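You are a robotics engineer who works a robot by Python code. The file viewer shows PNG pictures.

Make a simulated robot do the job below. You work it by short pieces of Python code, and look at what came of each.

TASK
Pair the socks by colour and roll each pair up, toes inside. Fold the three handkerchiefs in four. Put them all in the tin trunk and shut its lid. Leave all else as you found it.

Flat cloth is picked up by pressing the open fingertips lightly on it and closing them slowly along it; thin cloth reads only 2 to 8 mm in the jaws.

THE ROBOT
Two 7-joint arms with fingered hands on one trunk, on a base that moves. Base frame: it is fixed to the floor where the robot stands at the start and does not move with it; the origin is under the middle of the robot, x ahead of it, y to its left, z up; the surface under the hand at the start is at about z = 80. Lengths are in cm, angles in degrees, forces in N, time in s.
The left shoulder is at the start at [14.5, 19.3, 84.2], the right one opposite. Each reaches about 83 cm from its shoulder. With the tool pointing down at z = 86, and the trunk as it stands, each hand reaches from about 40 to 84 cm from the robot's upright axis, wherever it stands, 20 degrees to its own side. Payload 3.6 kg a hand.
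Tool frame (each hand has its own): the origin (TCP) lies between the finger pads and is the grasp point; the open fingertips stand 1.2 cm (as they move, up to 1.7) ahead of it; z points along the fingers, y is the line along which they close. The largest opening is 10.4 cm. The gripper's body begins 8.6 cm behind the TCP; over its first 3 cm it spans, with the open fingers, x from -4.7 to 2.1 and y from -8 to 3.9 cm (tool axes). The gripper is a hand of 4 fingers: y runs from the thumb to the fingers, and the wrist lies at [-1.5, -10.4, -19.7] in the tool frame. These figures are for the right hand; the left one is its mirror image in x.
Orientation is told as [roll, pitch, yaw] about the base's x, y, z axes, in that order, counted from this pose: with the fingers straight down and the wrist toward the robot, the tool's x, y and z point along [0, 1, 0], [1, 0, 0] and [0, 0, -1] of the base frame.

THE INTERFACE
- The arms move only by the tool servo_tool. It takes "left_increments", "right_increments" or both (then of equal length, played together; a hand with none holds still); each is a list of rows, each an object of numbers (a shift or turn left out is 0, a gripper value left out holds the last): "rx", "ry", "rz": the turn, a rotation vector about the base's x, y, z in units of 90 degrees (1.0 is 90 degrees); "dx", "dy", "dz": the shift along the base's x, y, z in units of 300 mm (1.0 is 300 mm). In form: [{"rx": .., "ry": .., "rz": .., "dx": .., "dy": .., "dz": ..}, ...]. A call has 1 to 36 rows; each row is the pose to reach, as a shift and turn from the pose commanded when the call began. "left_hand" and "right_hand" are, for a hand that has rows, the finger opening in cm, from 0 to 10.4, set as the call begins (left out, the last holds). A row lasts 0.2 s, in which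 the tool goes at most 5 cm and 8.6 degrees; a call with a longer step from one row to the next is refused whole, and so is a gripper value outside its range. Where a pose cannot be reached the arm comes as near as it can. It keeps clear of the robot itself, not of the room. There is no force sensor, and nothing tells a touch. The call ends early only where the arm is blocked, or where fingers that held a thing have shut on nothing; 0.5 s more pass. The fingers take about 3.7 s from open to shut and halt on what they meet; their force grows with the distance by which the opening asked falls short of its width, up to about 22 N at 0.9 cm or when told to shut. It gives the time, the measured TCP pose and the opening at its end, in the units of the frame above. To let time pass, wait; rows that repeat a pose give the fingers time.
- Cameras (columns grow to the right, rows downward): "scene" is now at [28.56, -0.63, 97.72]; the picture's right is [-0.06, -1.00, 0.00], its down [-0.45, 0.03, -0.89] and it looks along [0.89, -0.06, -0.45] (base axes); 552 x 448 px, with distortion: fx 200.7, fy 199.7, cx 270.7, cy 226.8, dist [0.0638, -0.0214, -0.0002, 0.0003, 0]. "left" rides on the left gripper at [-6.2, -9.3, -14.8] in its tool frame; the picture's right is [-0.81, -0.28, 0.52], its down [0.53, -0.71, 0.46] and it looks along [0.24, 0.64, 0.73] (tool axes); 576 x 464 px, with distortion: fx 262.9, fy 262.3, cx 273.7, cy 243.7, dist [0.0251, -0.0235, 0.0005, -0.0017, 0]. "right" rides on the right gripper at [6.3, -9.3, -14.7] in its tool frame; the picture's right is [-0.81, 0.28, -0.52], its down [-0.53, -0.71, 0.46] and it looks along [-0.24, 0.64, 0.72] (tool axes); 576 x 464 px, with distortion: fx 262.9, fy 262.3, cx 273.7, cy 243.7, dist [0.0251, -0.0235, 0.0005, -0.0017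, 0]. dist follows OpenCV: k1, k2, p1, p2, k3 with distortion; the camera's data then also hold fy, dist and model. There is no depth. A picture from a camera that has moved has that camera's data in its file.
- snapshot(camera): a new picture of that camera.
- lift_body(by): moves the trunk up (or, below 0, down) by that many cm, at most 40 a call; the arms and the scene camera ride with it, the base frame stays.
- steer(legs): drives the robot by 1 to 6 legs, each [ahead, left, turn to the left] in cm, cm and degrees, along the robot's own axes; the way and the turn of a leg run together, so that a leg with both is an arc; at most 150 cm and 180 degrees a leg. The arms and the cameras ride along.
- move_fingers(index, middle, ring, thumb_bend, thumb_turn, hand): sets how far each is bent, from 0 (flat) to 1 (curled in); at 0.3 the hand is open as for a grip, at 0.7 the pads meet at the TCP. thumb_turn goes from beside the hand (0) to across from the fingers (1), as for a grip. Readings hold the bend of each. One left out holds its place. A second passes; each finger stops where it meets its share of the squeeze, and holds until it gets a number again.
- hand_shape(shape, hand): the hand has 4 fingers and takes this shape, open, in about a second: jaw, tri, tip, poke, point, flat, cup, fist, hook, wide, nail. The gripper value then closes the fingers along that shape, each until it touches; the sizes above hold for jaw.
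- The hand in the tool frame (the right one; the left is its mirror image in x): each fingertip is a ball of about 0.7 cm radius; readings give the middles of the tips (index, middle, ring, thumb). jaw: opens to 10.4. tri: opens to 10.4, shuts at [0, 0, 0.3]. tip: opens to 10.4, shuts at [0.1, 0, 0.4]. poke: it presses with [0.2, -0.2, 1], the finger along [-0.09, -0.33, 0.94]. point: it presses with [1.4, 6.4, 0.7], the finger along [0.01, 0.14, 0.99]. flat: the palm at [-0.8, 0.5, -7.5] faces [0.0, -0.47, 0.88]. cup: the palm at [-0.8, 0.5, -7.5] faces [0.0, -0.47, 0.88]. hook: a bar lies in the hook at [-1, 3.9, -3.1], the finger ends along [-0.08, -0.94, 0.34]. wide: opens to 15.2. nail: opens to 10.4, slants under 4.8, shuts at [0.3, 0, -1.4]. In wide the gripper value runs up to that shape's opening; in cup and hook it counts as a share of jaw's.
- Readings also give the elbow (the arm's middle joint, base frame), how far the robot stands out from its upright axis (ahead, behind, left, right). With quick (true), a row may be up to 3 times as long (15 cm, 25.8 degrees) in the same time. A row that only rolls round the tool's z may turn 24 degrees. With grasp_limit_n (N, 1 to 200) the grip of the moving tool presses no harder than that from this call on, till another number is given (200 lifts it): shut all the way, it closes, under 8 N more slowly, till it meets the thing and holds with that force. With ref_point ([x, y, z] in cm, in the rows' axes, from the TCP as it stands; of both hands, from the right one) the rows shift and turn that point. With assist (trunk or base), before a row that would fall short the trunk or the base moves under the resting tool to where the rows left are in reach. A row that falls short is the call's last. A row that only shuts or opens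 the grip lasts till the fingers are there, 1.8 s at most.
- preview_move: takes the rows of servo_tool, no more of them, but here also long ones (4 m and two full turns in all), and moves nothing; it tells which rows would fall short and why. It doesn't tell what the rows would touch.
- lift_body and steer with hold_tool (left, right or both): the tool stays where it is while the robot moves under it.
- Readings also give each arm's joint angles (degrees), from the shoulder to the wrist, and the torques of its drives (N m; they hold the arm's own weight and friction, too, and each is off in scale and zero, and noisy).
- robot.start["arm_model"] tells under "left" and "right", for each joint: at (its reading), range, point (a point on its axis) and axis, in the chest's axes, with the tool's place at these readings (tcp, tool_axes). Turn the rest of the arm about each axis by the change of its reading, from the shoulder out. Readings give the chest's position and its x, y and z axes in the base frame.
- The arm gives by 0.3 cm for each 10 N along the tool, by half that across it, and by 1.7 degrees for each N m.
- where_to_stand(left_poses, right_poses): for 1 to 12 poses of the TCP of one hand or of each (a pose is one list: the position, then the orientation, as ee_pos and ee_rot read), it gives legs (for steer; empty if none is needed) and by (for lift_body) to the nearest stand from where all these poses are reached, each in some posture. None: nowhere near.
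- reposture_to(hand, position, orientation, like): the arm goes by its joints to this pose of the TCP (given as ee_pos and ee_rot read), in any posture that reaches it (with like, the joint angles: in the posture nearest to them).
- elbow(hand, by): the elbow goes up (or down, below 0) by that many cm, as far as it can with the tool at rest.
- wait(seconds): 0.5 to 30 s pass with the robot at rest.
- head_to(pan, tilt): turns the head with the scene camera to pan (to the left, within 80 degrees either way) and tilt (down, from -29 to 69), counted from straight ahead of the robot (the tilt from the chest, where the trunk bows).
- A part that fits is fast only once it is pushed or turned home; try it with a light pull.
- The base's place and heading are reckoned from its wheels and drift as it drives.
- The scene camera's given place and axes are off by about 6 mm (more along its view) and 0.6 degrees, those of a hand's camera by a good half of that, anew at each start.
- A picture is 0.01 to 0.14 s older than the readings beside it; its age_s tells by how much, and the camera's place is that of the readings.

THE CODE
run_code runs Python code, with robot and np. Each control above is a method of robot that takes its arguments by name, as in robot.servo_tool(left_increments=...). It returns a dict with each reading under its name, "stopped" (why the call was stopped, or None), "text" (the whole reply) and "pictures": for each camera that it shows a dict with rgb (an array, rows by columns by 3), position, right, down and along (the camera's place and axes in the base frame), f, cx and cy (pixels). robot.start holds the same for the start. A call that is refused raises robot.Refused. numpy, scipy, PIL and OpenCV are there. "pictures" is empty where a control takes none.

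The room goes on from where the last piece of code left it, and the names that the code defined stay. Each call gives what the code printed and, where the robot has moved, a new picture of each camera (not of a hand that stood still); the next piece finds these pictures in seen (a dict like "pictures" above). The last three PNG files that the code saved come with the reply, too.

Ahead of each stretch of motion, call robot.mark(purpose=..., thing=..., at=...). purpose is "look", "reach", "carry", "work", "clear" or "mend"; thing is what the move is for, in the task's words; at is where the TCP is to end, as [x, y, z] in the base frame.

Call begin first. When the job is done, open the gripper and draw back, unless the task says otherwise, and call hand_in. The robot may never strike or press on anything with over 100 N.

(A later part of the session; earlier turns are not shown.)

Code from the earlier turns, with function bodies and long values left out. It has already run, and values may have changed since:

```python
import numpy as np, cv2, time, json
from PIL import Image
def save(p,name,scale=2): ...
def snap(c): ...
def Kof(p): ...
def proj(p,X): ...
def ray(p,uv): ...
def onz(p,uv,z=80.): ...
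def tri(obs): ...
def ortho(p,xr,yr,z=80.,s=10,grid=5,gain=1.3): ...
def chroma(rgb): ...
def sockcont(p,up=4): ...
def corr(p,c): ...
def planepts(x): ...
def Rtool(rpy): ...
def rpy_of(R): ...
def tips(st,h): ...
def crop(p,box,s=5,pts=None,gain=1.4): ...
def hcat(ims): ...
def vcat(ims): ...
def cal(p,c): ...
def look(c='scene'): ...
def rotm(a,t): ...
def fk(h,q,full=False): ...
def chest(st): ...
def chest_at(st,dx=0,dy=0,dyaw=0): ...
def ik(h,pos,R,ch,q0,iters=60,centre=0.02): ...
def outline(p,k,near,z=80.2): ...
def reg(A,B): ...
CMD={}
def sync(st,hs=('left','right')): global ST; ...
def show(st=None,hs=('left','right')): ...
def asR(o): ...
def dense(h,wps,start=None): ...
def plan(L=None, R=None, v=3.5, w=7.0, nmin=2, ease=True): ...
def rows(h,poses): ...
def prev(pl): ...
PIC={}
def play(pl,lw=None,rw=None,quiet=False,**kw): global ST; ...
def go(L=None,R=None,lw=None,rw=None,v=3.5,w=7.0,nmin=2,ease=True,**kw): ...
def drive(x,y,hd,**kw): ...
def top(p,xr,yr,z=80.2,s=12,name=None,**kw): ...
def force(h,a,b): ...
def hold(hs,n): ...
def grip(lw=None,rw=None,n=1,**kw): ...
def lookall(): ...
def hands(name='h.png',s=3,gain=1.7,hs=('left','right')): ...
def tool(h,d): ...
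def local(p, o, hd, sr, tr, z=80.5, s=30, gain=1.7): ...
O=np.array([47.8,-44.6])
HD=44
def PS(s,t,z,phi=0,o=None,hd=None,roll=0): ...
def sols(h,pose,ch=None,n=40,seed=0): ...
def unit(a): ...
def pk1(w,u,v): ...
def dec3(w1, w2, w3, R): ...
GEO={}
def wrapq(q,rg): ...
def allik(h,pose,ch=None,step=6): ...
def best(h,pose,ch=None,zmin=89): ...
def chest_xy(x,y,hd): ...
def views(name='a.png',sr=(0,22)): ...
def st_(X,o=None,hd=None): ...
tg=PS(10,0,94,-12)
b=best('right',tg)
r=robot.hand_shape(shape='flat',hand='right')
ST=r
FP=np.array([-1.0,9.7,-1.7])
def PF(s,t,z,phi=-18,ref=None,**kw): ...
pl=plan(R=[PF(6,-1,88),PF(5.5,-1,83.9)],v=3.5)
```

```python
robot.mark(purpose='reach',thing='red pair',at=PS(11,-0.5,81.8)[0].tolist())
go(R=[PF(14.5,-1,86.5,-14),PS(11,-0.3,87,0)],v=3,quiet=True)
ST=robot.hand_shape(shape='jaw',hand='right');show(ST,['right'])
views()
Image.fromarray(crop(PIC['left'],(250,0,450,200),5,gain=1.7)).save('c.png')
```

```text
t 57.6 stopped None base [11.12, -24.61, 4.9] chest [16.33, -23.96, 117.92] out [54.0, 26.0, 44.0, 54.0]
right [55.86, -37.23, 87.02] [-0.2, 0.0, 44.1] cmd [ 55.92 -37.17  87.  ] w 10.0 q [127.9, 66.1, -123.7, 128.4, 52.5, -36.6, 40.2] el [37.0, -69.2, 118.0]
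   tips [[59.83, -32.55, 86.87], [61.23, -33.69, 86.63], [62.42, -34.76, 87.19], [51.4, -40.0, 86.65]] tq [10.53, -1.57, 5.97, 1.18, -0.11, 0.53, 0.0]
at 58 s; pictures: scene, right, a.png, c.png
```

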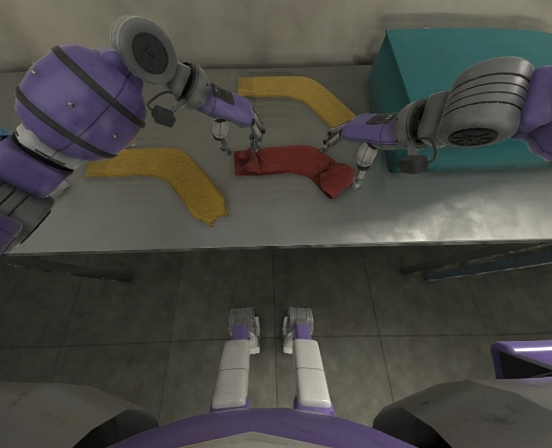

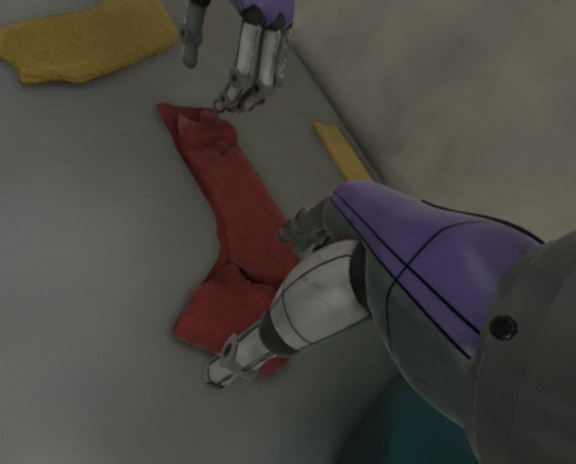

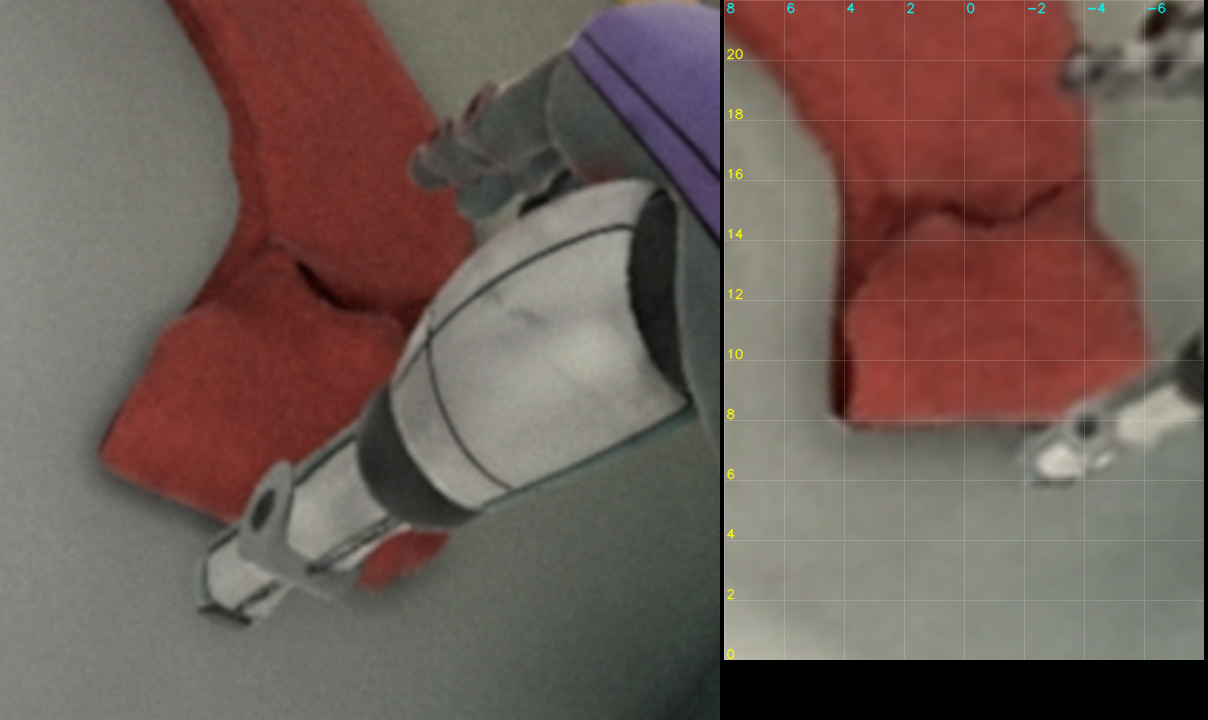

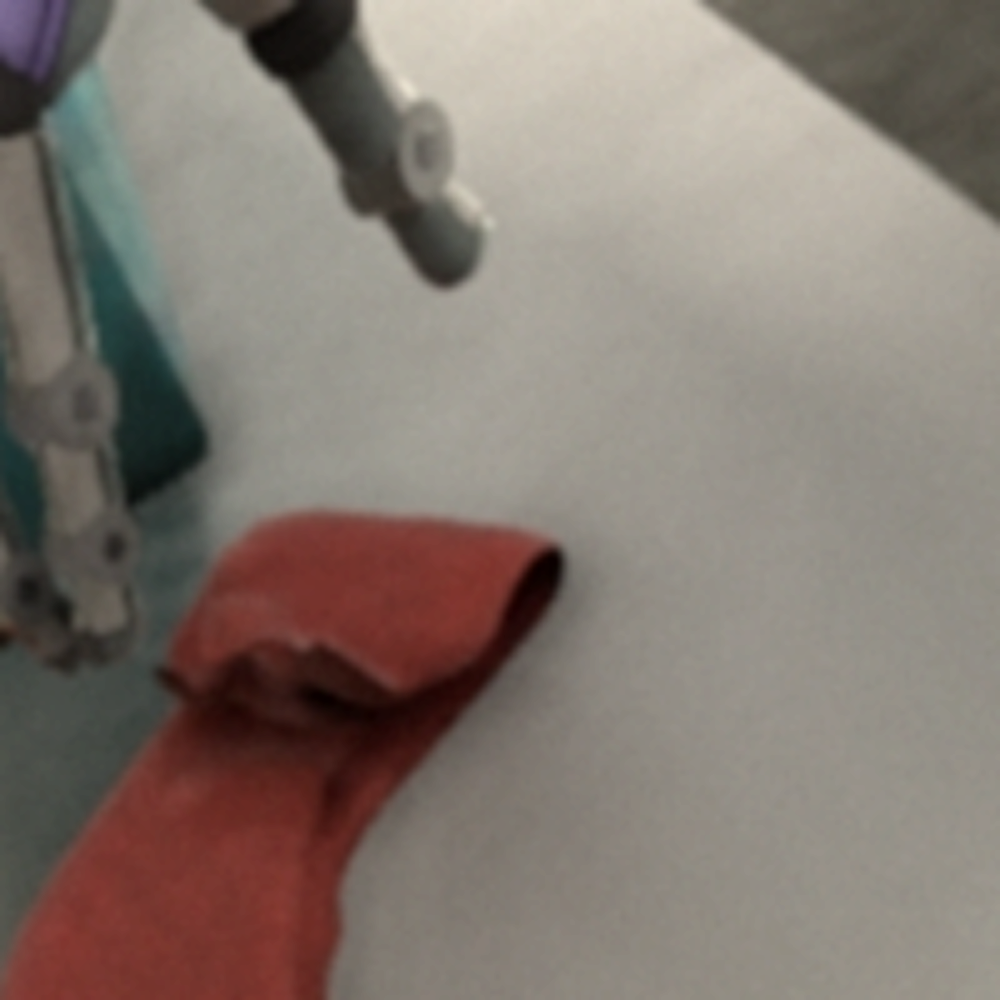

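```python
robot.mark(purpose='work',thing='red pair',at=PS(9.7,-0.3,81.8)[0].tolist())
go(R=[PS(10.8,-0.2,85,-5)],rw=6.9,nmin=5,ease=False,quiet=True)
go(R=[PS(10.7,-0.2,81.8,-5)],v=1.2,quiet=True)
lookall();a=crop(PIC['left'],(250,30,400,180),4,gain=1.7)
go(R=[PS(9.6,-0.2,81.7,-5)],rw=3.2,nmin=7,ease=False)
views()
Image.fromarray(hcat([a,crop(PIC['left'],(250,30,400,180),4,gain=1.7)])).save('c.png')
```

```text
t 62.4 stopped None base [11.12, -24.61, 4.9] chest [16.33, -23.96, 117.93] out [54.0, 26.0, 44.0, 55.0]
right [54.85, -38.13, 81.71] [0.2, -5.1, 44.1] cmd [ 54.84 -38.08  81.7 ] w 2.23 q [112.6, 69.5, -120.1, 126.2, 31.4, -28.4, 49.4] el [35.2, -70.1, 114.3]
   tips [[55.45, -36.64, 81.53], [56.87, -37.62, 81.55], [57.78, -39.15, 81.79], [53.74, -39.26, 81.39]] tq [10.14, -0.24, 5.14, 1.81, -0.09, 0.41, -0.05]
at 63 s; pictures: scene, right, a.png, c.png
```

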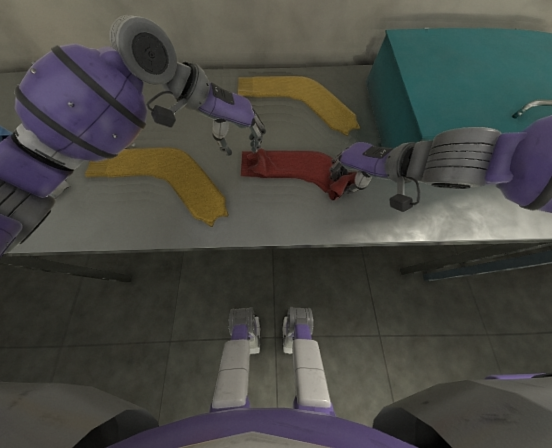

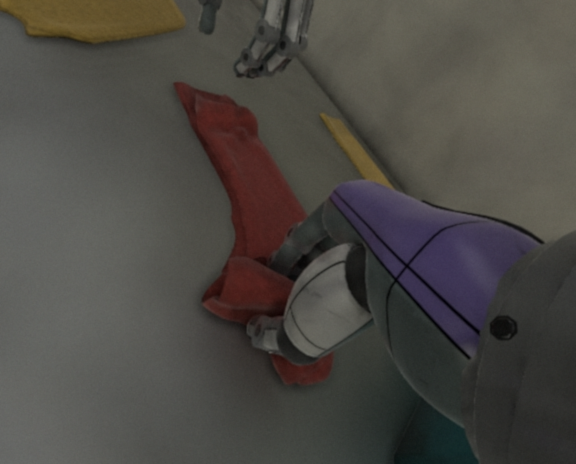

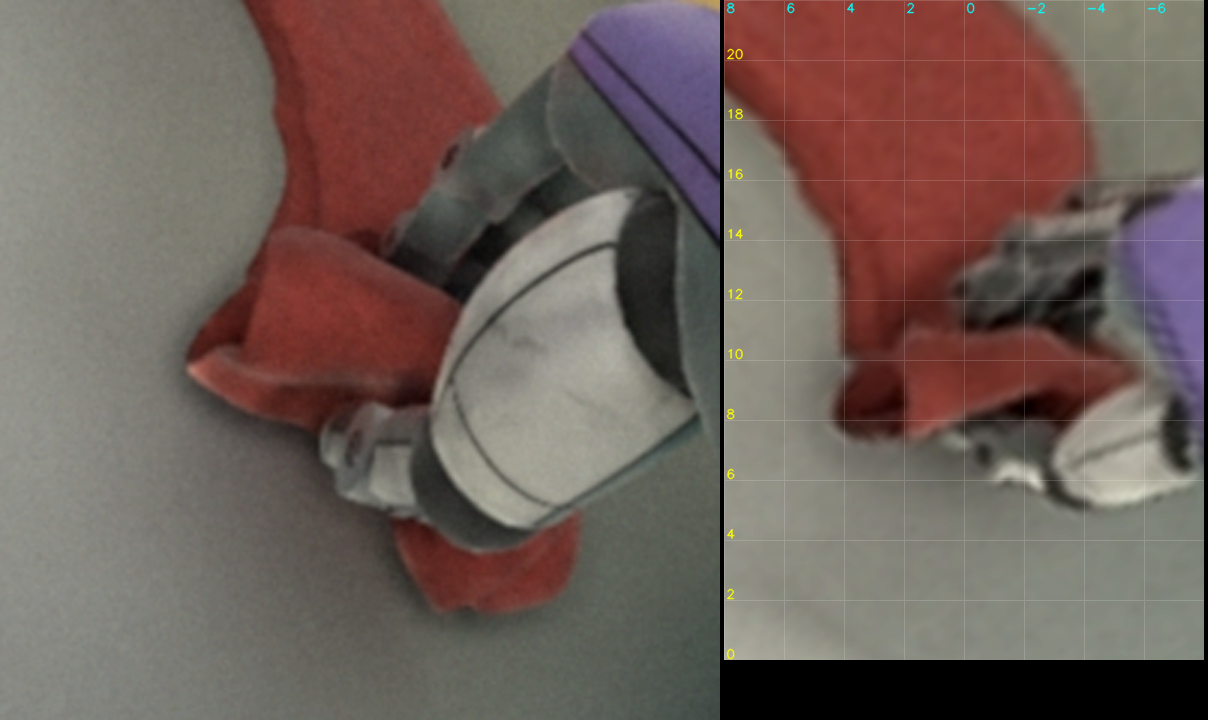

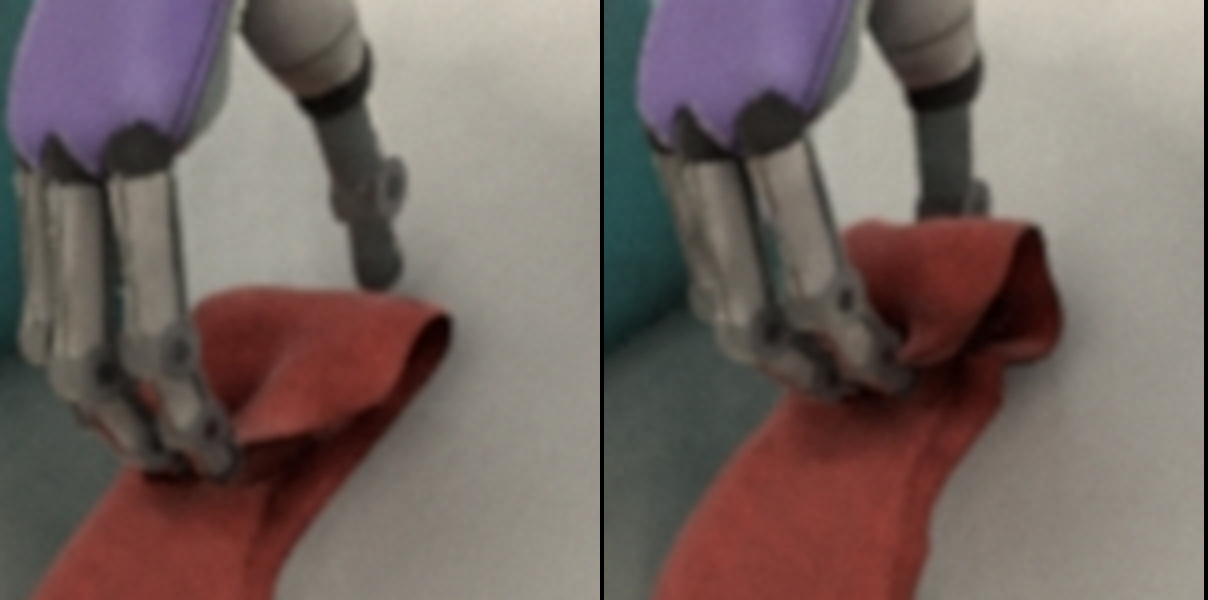

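```python
pl=plan(R=[PS(10.6,-0.2,82.6,15),PS(11.7,-0.2,83.2,35),PS(12.6,-0.2,83.2,52)],v=1.5)
if prev(pl):
    play(pl,rw=1.6)
    views()
    Image.fromarray(crop(PIC['left'],(250,30,400,180),6,gain=1.7)).save('c.png')
```

```text
11 rows: every row is in reach
right fingertips at the last pose, as now bent (base frame): [[57.0, -35.1, 81.8], [58.3, -36.3, 81.8], [59.4, -37.6, 82.3], [56.1, -36.9, 84.5]]
t 65.3 stopped None base [11.12, -24.61, 4.9] chest [16.36, -23.95, 117.87] out [58.0, 26.0, 44.0, 38.0]
right [56.96, -35.98, 83.21] [-0.1, 51.9, 43.8] cmd [ 57.   -35.99  83.2 ] w 1.32 q [122.5, 25.1, -122.5, 84.8, 102.2, -74.4, 15.7] el [49.9, -51.4, 117.6]
   tips [[56.95, -35.22, 81.98], [58.03, -36.52, 82.05], [59.13, -37.78, 82.64], [56.09, -36.76, 84.3]] tq [17.9, -0.79, 5.59, -0.52, 0.05, -0.18, -0.01]
at 65 s; pictures: scene, right, a.png, c.png
```

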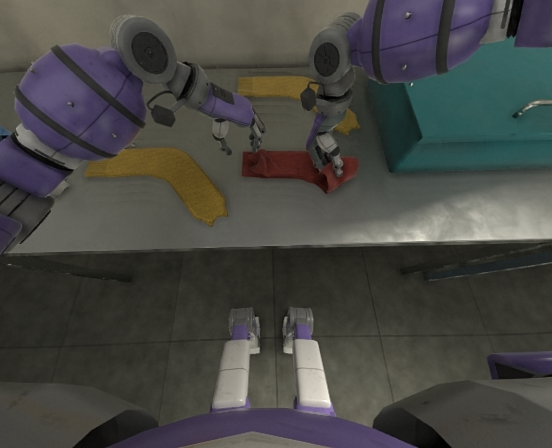

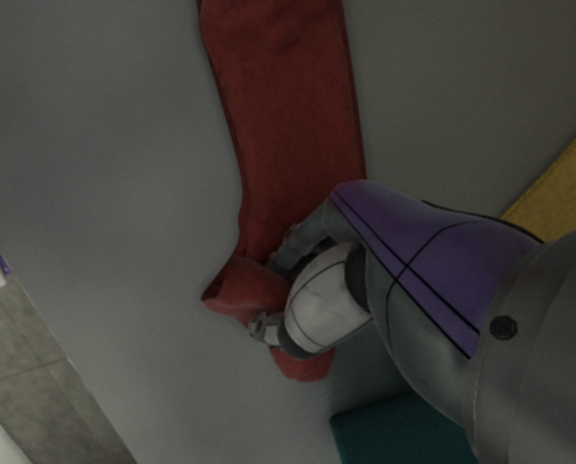

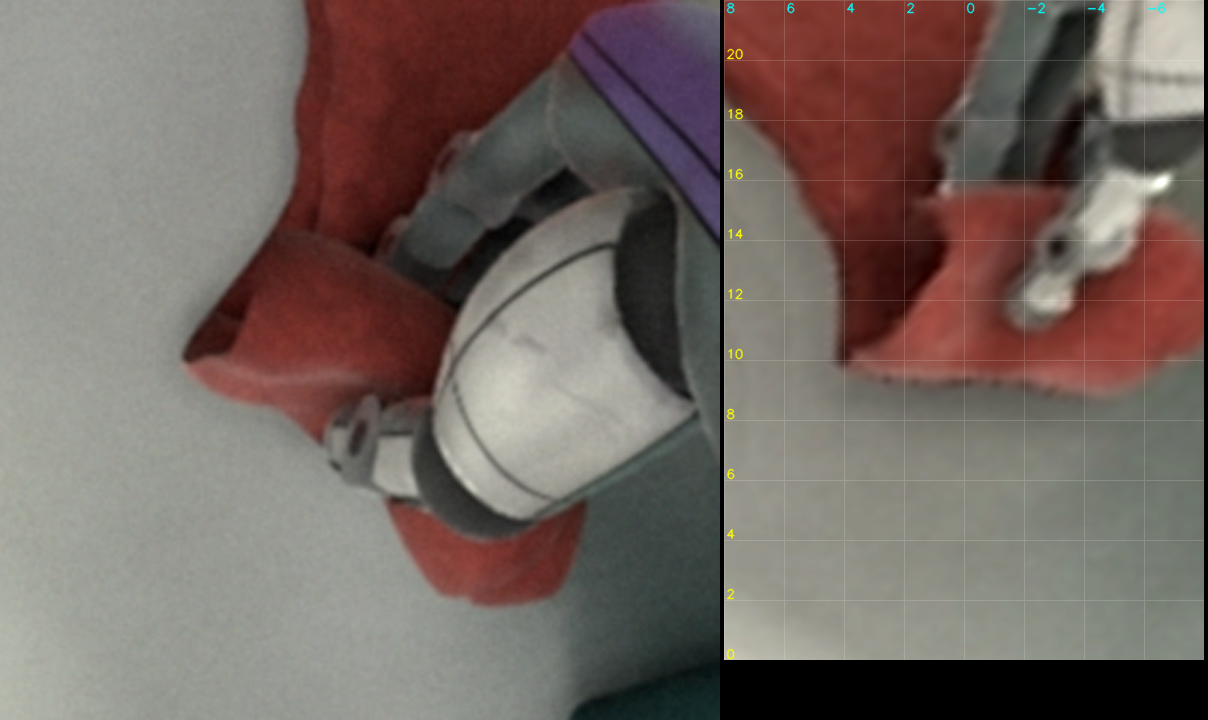

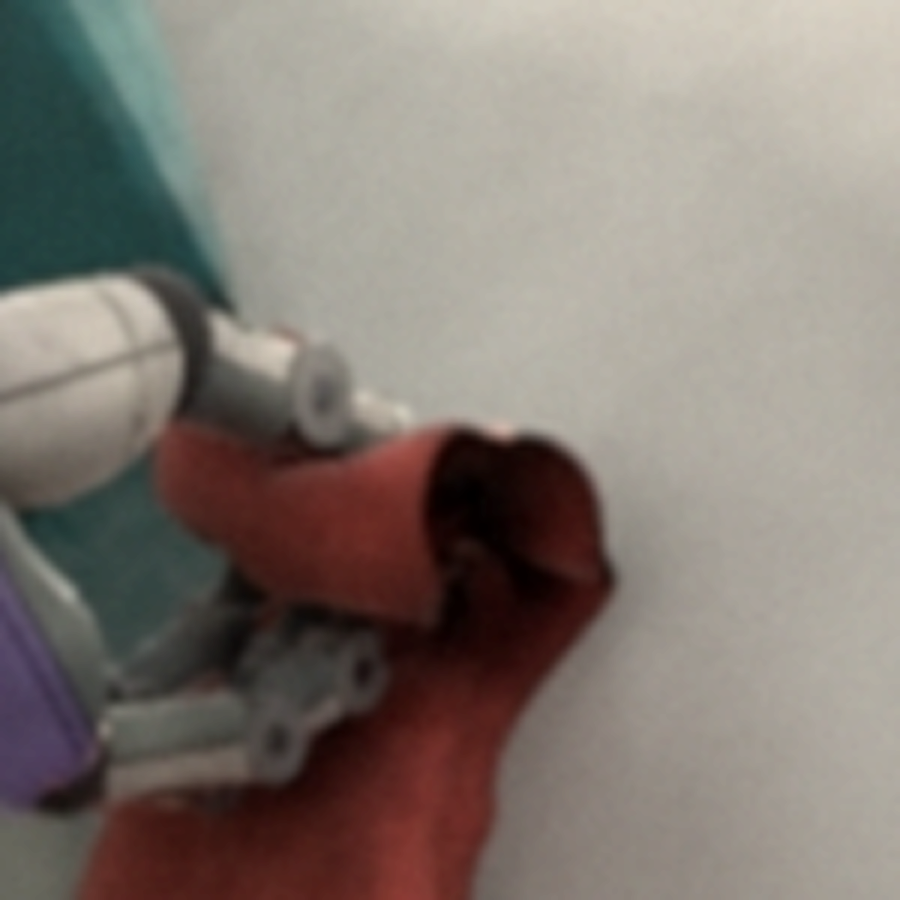

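```python
robot.mark(purpose='clear',thing='red pair',at=PS(10,-0.3,88)[0].tolist())
go(R=[PS(12.4,-0.2,83.9,50)],rw=3.4,nmin=4,ease=False,quiet=True)
go(R=[PS(16.3,-0.2,83.9,42),PS(17,-0.2,87,25),PS(8,-0.2,88.5,-10)],v=3,quiet=True)
ST=robot.hand_shape(shape='flat',hand='right');show(ST,['right'])
views(sr=(4,26))
Image.fromarray(crop(PIC['left'],(250,30,400,180),6,gain=1.7)).save('c.png')
```

```text
t 70.3 stopped None base [11.12, -24.61, 4.9] chest [16.36, -23.96, 117.8] out [55.0, 26.0, 44.0, 56.0]
right [53.67, -39.26, 88.53] [0.0, -10.0, 44.1] cmd [ 53.69 -39.19  88.5 ] w 9.6 q [122.9, 80.8, -120.4, 135.6, 43.3, -29.4, 38.0] el [29.9, -72.6, 116.0]
   tips [[59.22, -32.38, 91.93], [61.6, -33.09, 92.0], [62.42, -35.38, 92.11], [53.74, -32.84, 93.95]] tq [7.95, -1.34, 5.53, 1.92, -0.16, 0.71, 0.02]
at 70 s; pictures: scene, right, a.png, c.png
```

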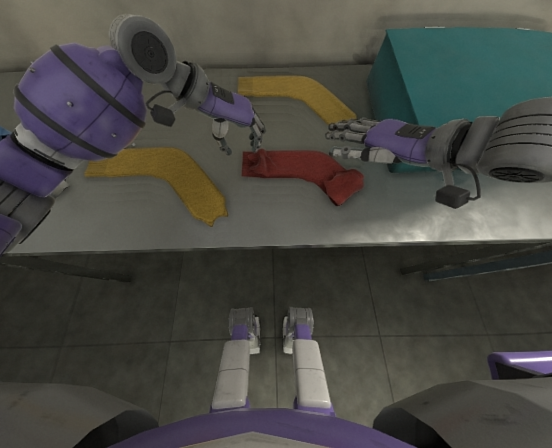

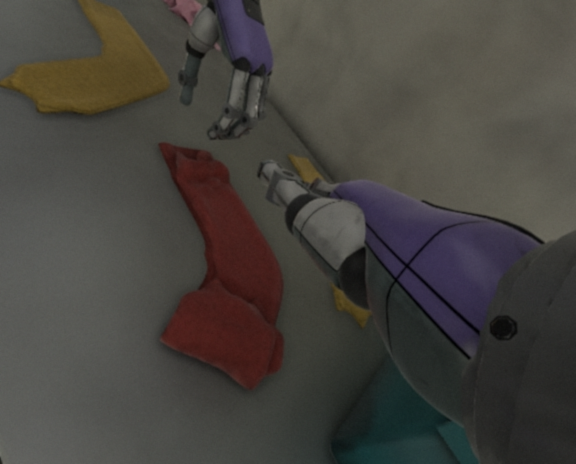

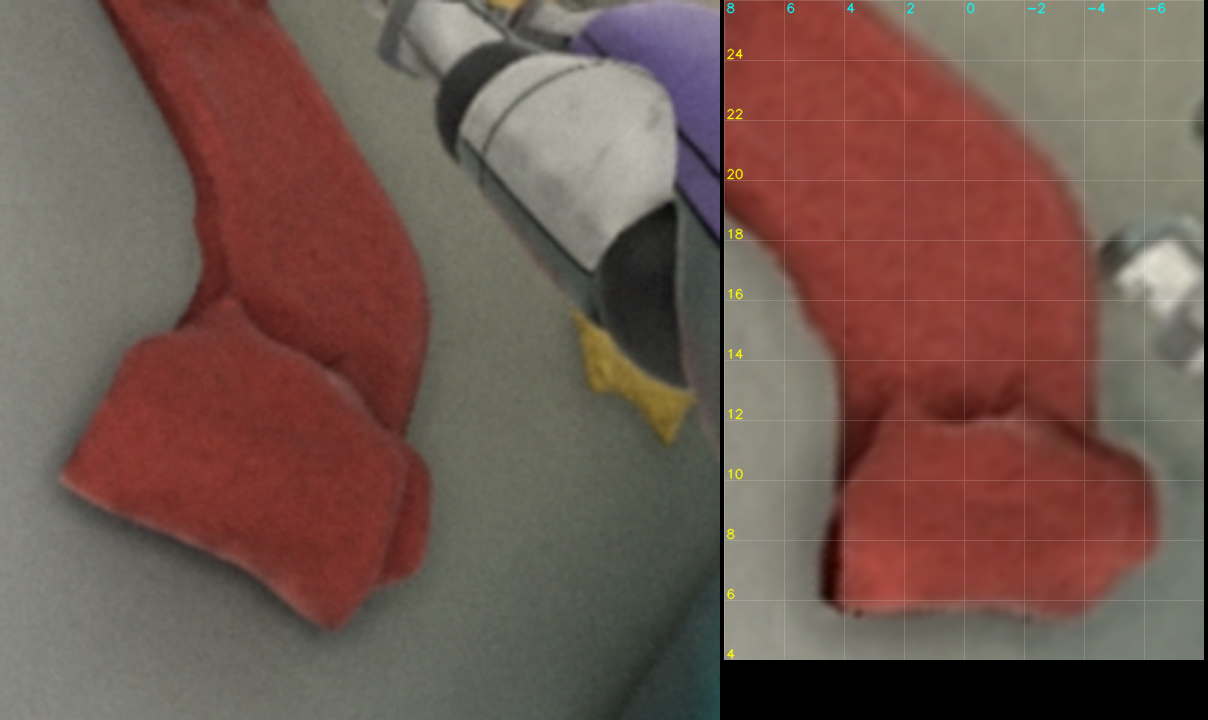

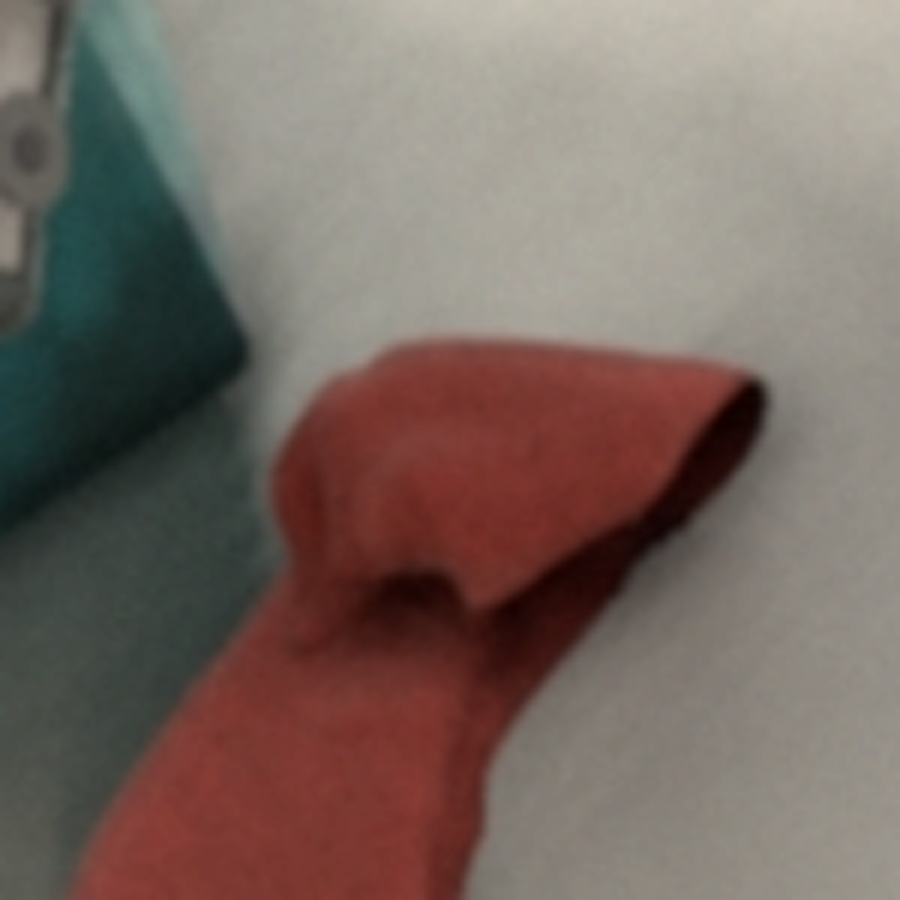

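```python
def PT(s,t,z,phi,w,**kw):
    # pose given by the middle of the finger tips (front pads) for opening w
    p_,R_=PS(s,t,z,phi,**kw);return (p_-R_@np.array([0,w/2+.72,.4]),R_)
robot.mark(purpose='reach',thing='red pair',at=PS(7.3,-0.3,81.6)[0].tolist())
ST=robot.hand_shape(shape='jaw',hand='right')
go(R=[PT(9.7,-0.3,85.5,-8,4.2)],rw=4.2,nmin=8,ease=False,quiet=True)
go(R=[PT(9.7,-0.3,81.65,-8,4.2)],v=1.4)
lookall();a=crop(PIC['left'],(250,30,400,180),4,gain=1.7);a2=crop(PIC['right'],(140,200,360,420),3,gain=1.7)
robot.mark(purpose='work',thing='red pair',at=PS(9,-0.3,82.2)[0].tolist())
ws=np.linspace(4.2,0.8,8)[1:];ph=np.array([-7,-3,3,8,12,16,19])
play({'right':[PT(9.7,-0.3,81.65,f,w) for f,w in zip(ph,ws)]},rw=0.8)
lookall()
Image.fromarray(hcat([a2,crop(PIC['right'],(140,200,360,420),3,gain=1.7)])).save('a.png')
Image.fromarray(hcat([a,crop(PIC['left'],(250,30,400,180),4,gain=1.7)])).save('c.png')
```

```text
t 74.7 stopped None base [11.12, -24.61, 4.9] chest [16.33, -23.96, 117.87] out [54.0, 26.0, 44.0, 56.0]
right [52.9, -40.1, 81.72] [0.0, -8.1, 44.1] cmd [ 52.94 -40.06  81.65] w 4.31 q [111.2, 76.5, -121.5, 129.4, 24.1, -24.2, 50.8] el [31.71, -71.81, 114.3]
   tips [[54.49, -37.68, 81.72], [55.67, -38.93, 81.67], [56.92, -40.17, 82.17], [50.92, -42.14, 80.98]] tq [7.33, -0.14, 5.0, 2.0, -0.16, 0.36, 0.02]
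t 76.6 stopped None base [11.12, -24.61, 4.9] chest [16.35, -23.96, 117.82] out [54.0, 26.0, 44.0, 51.0]
right [54.32, -38.77, 82.45] [-0.1, 19.0, 43.8] cmd [ 54.32 -38.72  82.39] w 0.88 q [125.1, 55.2, -123.7, 119.5, 68.2, -48.2, 32.9] el [41.6, -65.4, 117.7]
   tips [[54.54, -37.82, 81.78], [55.65, -38.96, 81.9], [56.69, -40.43, 82.14], [53.63, -39.21, 82.61]] tq [12.0, -1.04, 5.79, 0.91, -0.13, 0.36, 0.06]
at 77 s; pictures: scene, right, a.png, c.png
```

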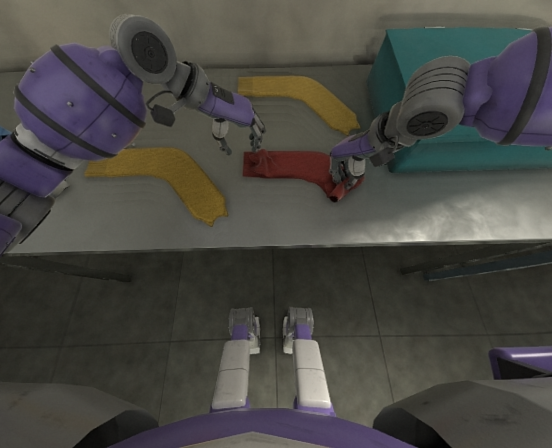

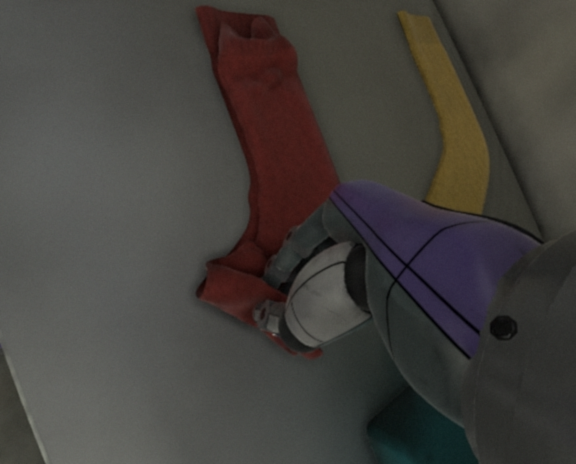

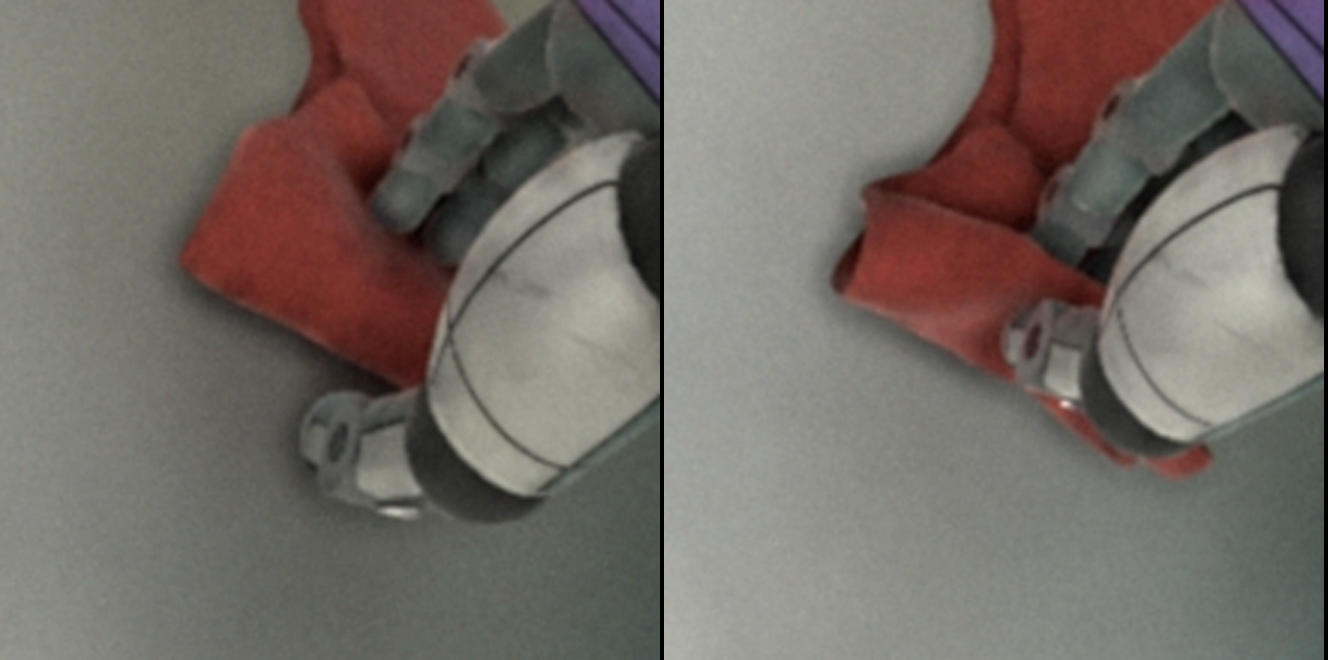

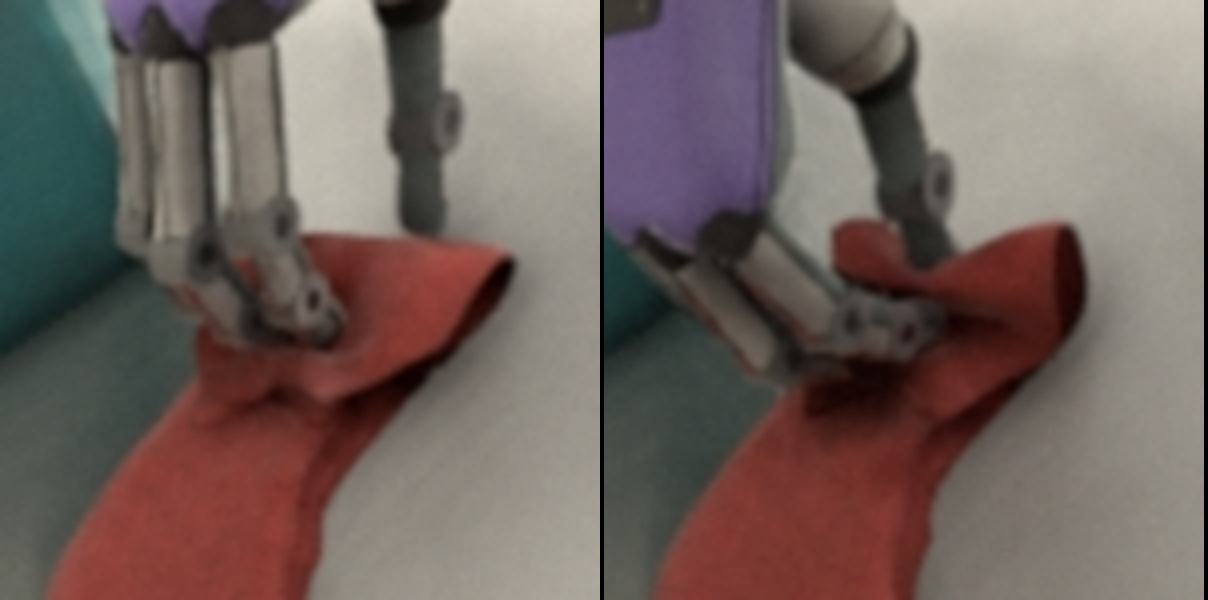

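```python
def PQ(s,t,z,phi,w,dh=0,roll=0):
    p_,_=PS(s,t,z);R_=Rtool([roll,phi,HD+dh]);return (p_-R_@np.array([0,w/2+.72,.4]),R_)
pl=plan(R=[PQ(10.3,-.3,83.8,28,.6),PQ(12.6,-.2,85.2,40,.6,3),PQ(15.2,0,84.3,50,.6,7),PQ(16.4,.3,82.2,56,.6,10)],v=1.5)
if prev(pl):
    play(pl,rw=0.4)
    views(sr=(4,26))
    Image.fromarray(crop(PIC['left'],(250,30,400,180),6,gain=1.7)).save('c.png')
```

```text
10 rows: every row is in reach
right fingertips at the last pose, as now bent (base frame): [[59.0, -32.7, 82.3], [60.3, -33.6, 82.3], [61.7, -34.6, 82.6], [58.9, -33.6, 83.9]]
t 79.0 stopped None base [11.12, -24.61, 4.9] chest [16.37, -23.95, 117.77] out [61.0, 26.0, 44.0, 33.0]
right [59.21, -33.18, 83.3] [0.0, 56.1, 54.1] cmd [ 59.25 -33.18  83.27] w 0.71 q [119.6, 15.1, -120.8, 72.5, 103.2, -80.7, 4.4] el [51.0, -45.99, 116.1]
   tips [[58.88, -32.63, 82.41], [60.24, -33.6, 82.43], [61.56, -34.62, 82.78], [58.77, -33.55, 83.89]] tq [18.29, -0.21, 4.74, -0.99, 0.02, -0.26, -0.04]
at 79 s; pictures: scene, right, a.png, c.png
```

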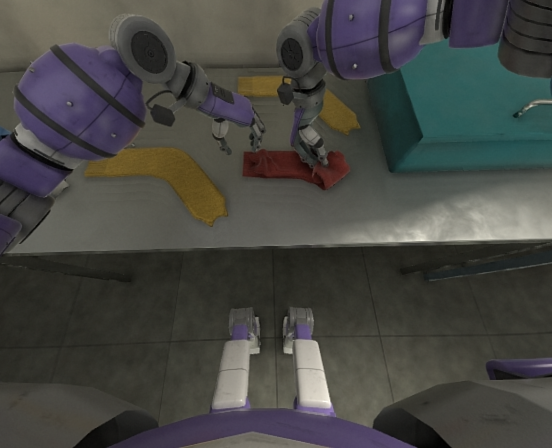

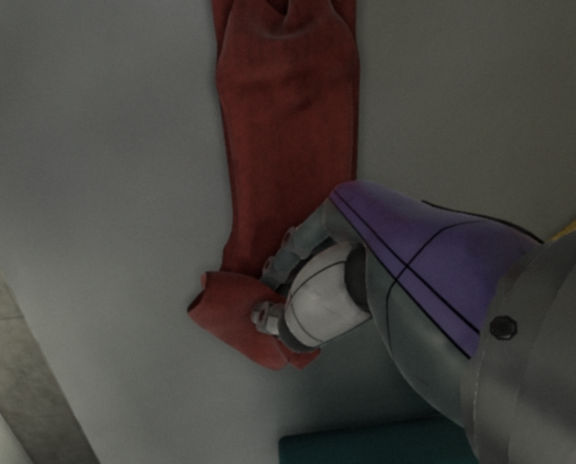

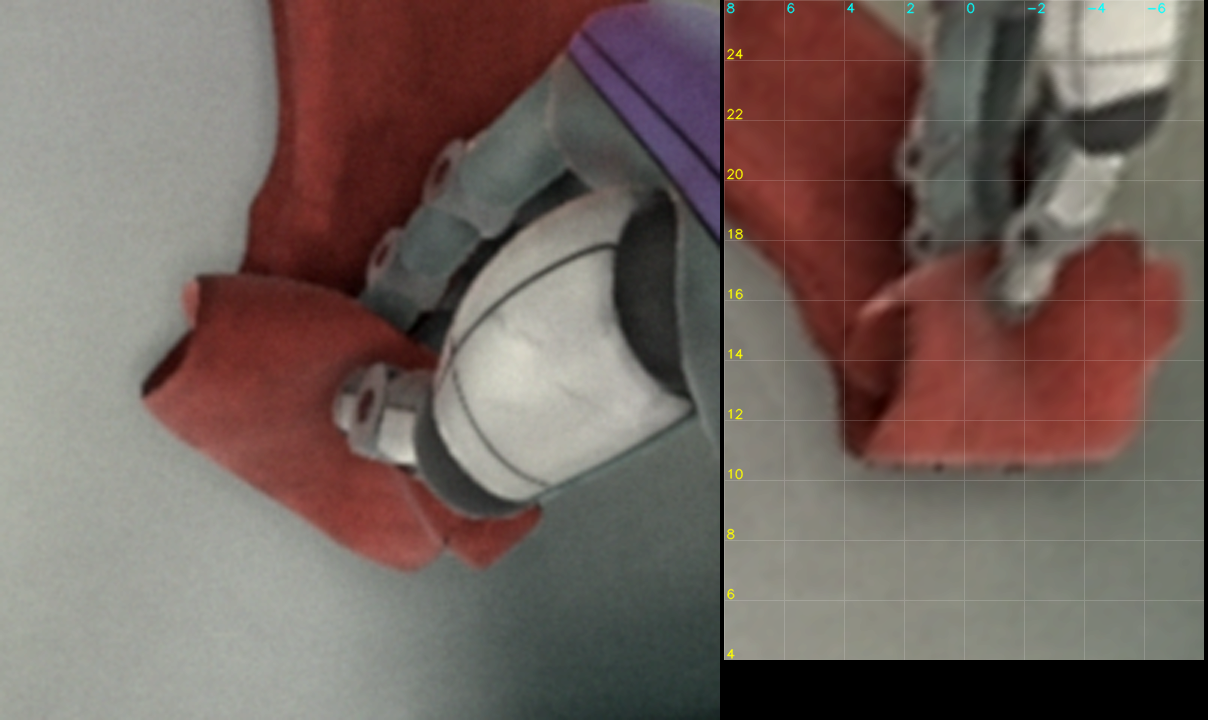

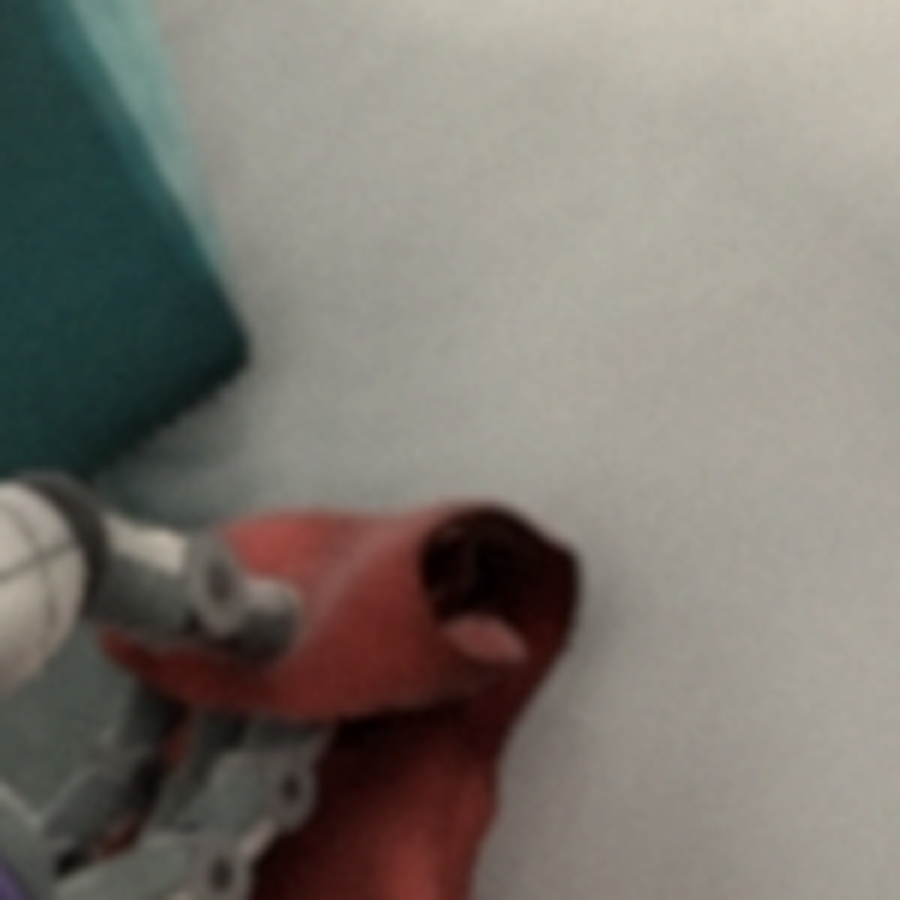

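```python
go(R=[PQ(17.6,.7,81.8,57,.6,13)],v=1,quiet=True)
robot.mark(purpose='clear',thing='red pair',at=PS(16,0,88)[0].tolist())
play({'right':[PQ(17.7,.7,81.8,55,w,13) for w in(1.2,1.8,2.4,2.8)]},rw=2.8,quiet=True)
go(R=[PQ(22,1.8,81.9,48,2.8,13),PQ(23,2,85.5,30,2.8,14),PQ(17.5,.6,87.5,0,2.8,16)],v=2.5)
views(sr=(6,28))
Image.fromarray(crop(PIC['left'],(230,40,380,190),6,gain=1.7)).save('c.png')
```

```text
t 84.4 stopped None base [11.12, -24.61, 4.9] chest [16.33, -23.97, 117.89] out [54.0, 26.0, 44.0, 52.0]
right [58.82, -33.91, 87.9] [-0.1, -0.2, 60.2] cmd [ 58.91 -33.85  87.9 ] w 2.74 q [118.1, 60.0, -108.3, 117.1, 78.3, -36.7, 4.9] el [39.9, -67.0, 116.1]
   tips [[59.39, -31.78, 87.5], [60.92, -32.7, 87.54], [62.24, -33.46, 87.92], [57.78, -35.86, 87.53]] tq [13.04, -0.94, 6.84, 0.55, 0.12, 0.56, -0.02]
at 84 s; pictures: scene, right, a.png, c.png
```

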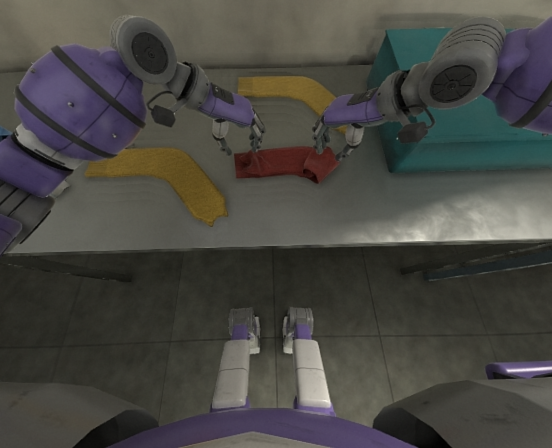

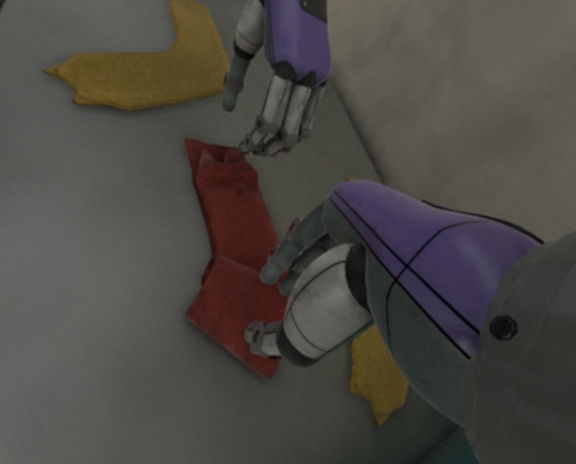

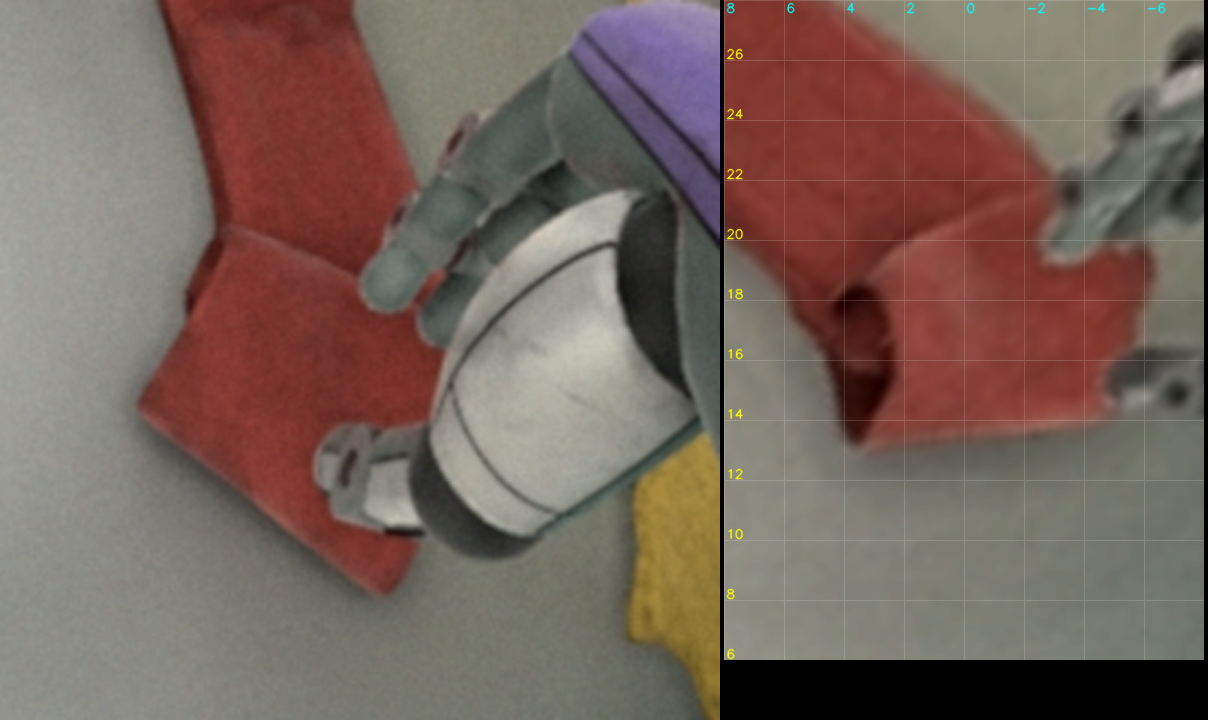

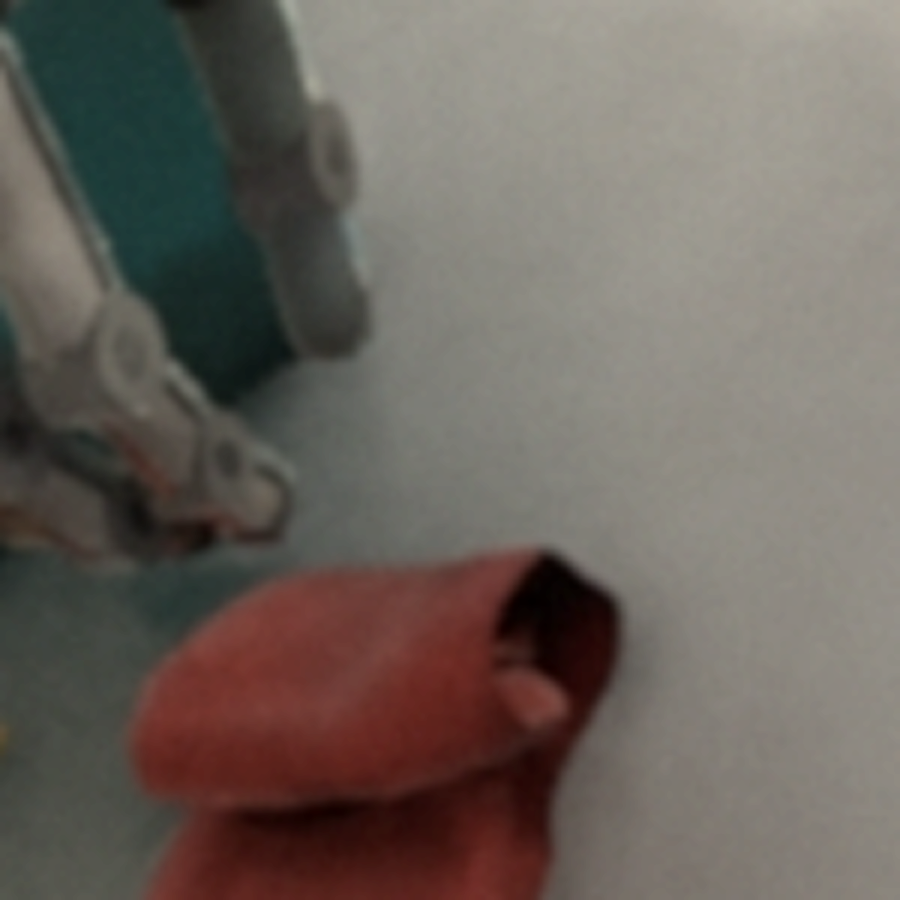

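```python
def PW(x,y,z,phi,hd,w,roll=0):
    R_=Rtool([roll,phi,hd]);return (np.array([x,y,z])-R_@np.array([0,w/2+.72,.4]),R_)
def along(c,hd,s,t=0):
    a=np.radians(hd);return np.array(c[:2])+s*np.array([np.cos(a),np.sin(a)])+t*np.array([-np.sin(a),np.cos(a)])
def flip_pinch(c,hd,half,zf,w1=0.8,f=0.7,L=None):
    # c: roll centre, half: half length along the rolling way, zf: finger-tip height when pressed on the roll
    dz=zf-80.95;ds=half+1.2+f;phi=-np.degrees(np.arctan2(dz,ds));w=float(np.hypot(ds,dz)-1.42);a=along(c,hd,f)
    go(L=L,R=[PW(*a,zf+4.6,phi,hd,w)],rw=w,nmin=4,quiet=True)
    go(R=[PW(*a,zf,phi,hd,w)],v=1.6,quiet=True)
    n=int(np.ceil((w-w1)/0.5));k=np.arange(1,n+1)/n
    play({'right':[PW(*a,zf,phi+(18-phi)*u**1.2,hd,w+(w1-w)*u) for u in k]},rw=w1)
    return a
c2=PS(16.8,-0.2,0)[0][:2];e2=PS(22.4,4.9,0)[0][:2];print(c2,e2)
robot.mark(purpose='reach',thing='red pair',at=[*c2,82.3])
a2=flip_pinch(c2,57,3.3,82.0,w1=1.0,L=[((55,4,93),[0,0,-65])])
lookall()
Image.fromarray(hcat([crop(PIC['right'],(140,200,360,420),3,gain=1.7),crop(PIC['scene'],(280,125,370,215),7,gain=1.7)])).save('a.png')
```

```text
[ 60.02384032 -33.07360734] [ 60.50938551 -25.51488748]
t 89.5 stopped None base [11.12, -24.61, 4.9] chest [16.36, -23.96, 117.74] out [55.0, 26.0, 54.0, 46.0]
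right [59.83, -33.41, 82.81] [0.2, 18.1, 56.9] cmd [ 59.84 -33.36  82.76] w 1.04 q [118.1, 44.2, -112.3, 104.3, 80.4, -49.8, 11.3] el [45.6, -60.7, 115.7]
   tips [[59.82, -32.4, 82.12], [61.26, -33.25, 82.15], [62.57, -34.3, 82.6], [59.31, -34.23, 82.92]] tq [14.34, -0.03, 5.98, 0.57, -0.05, 0.41, 0.04]
at 90 s; pictures: scene, right, left, a.png
```

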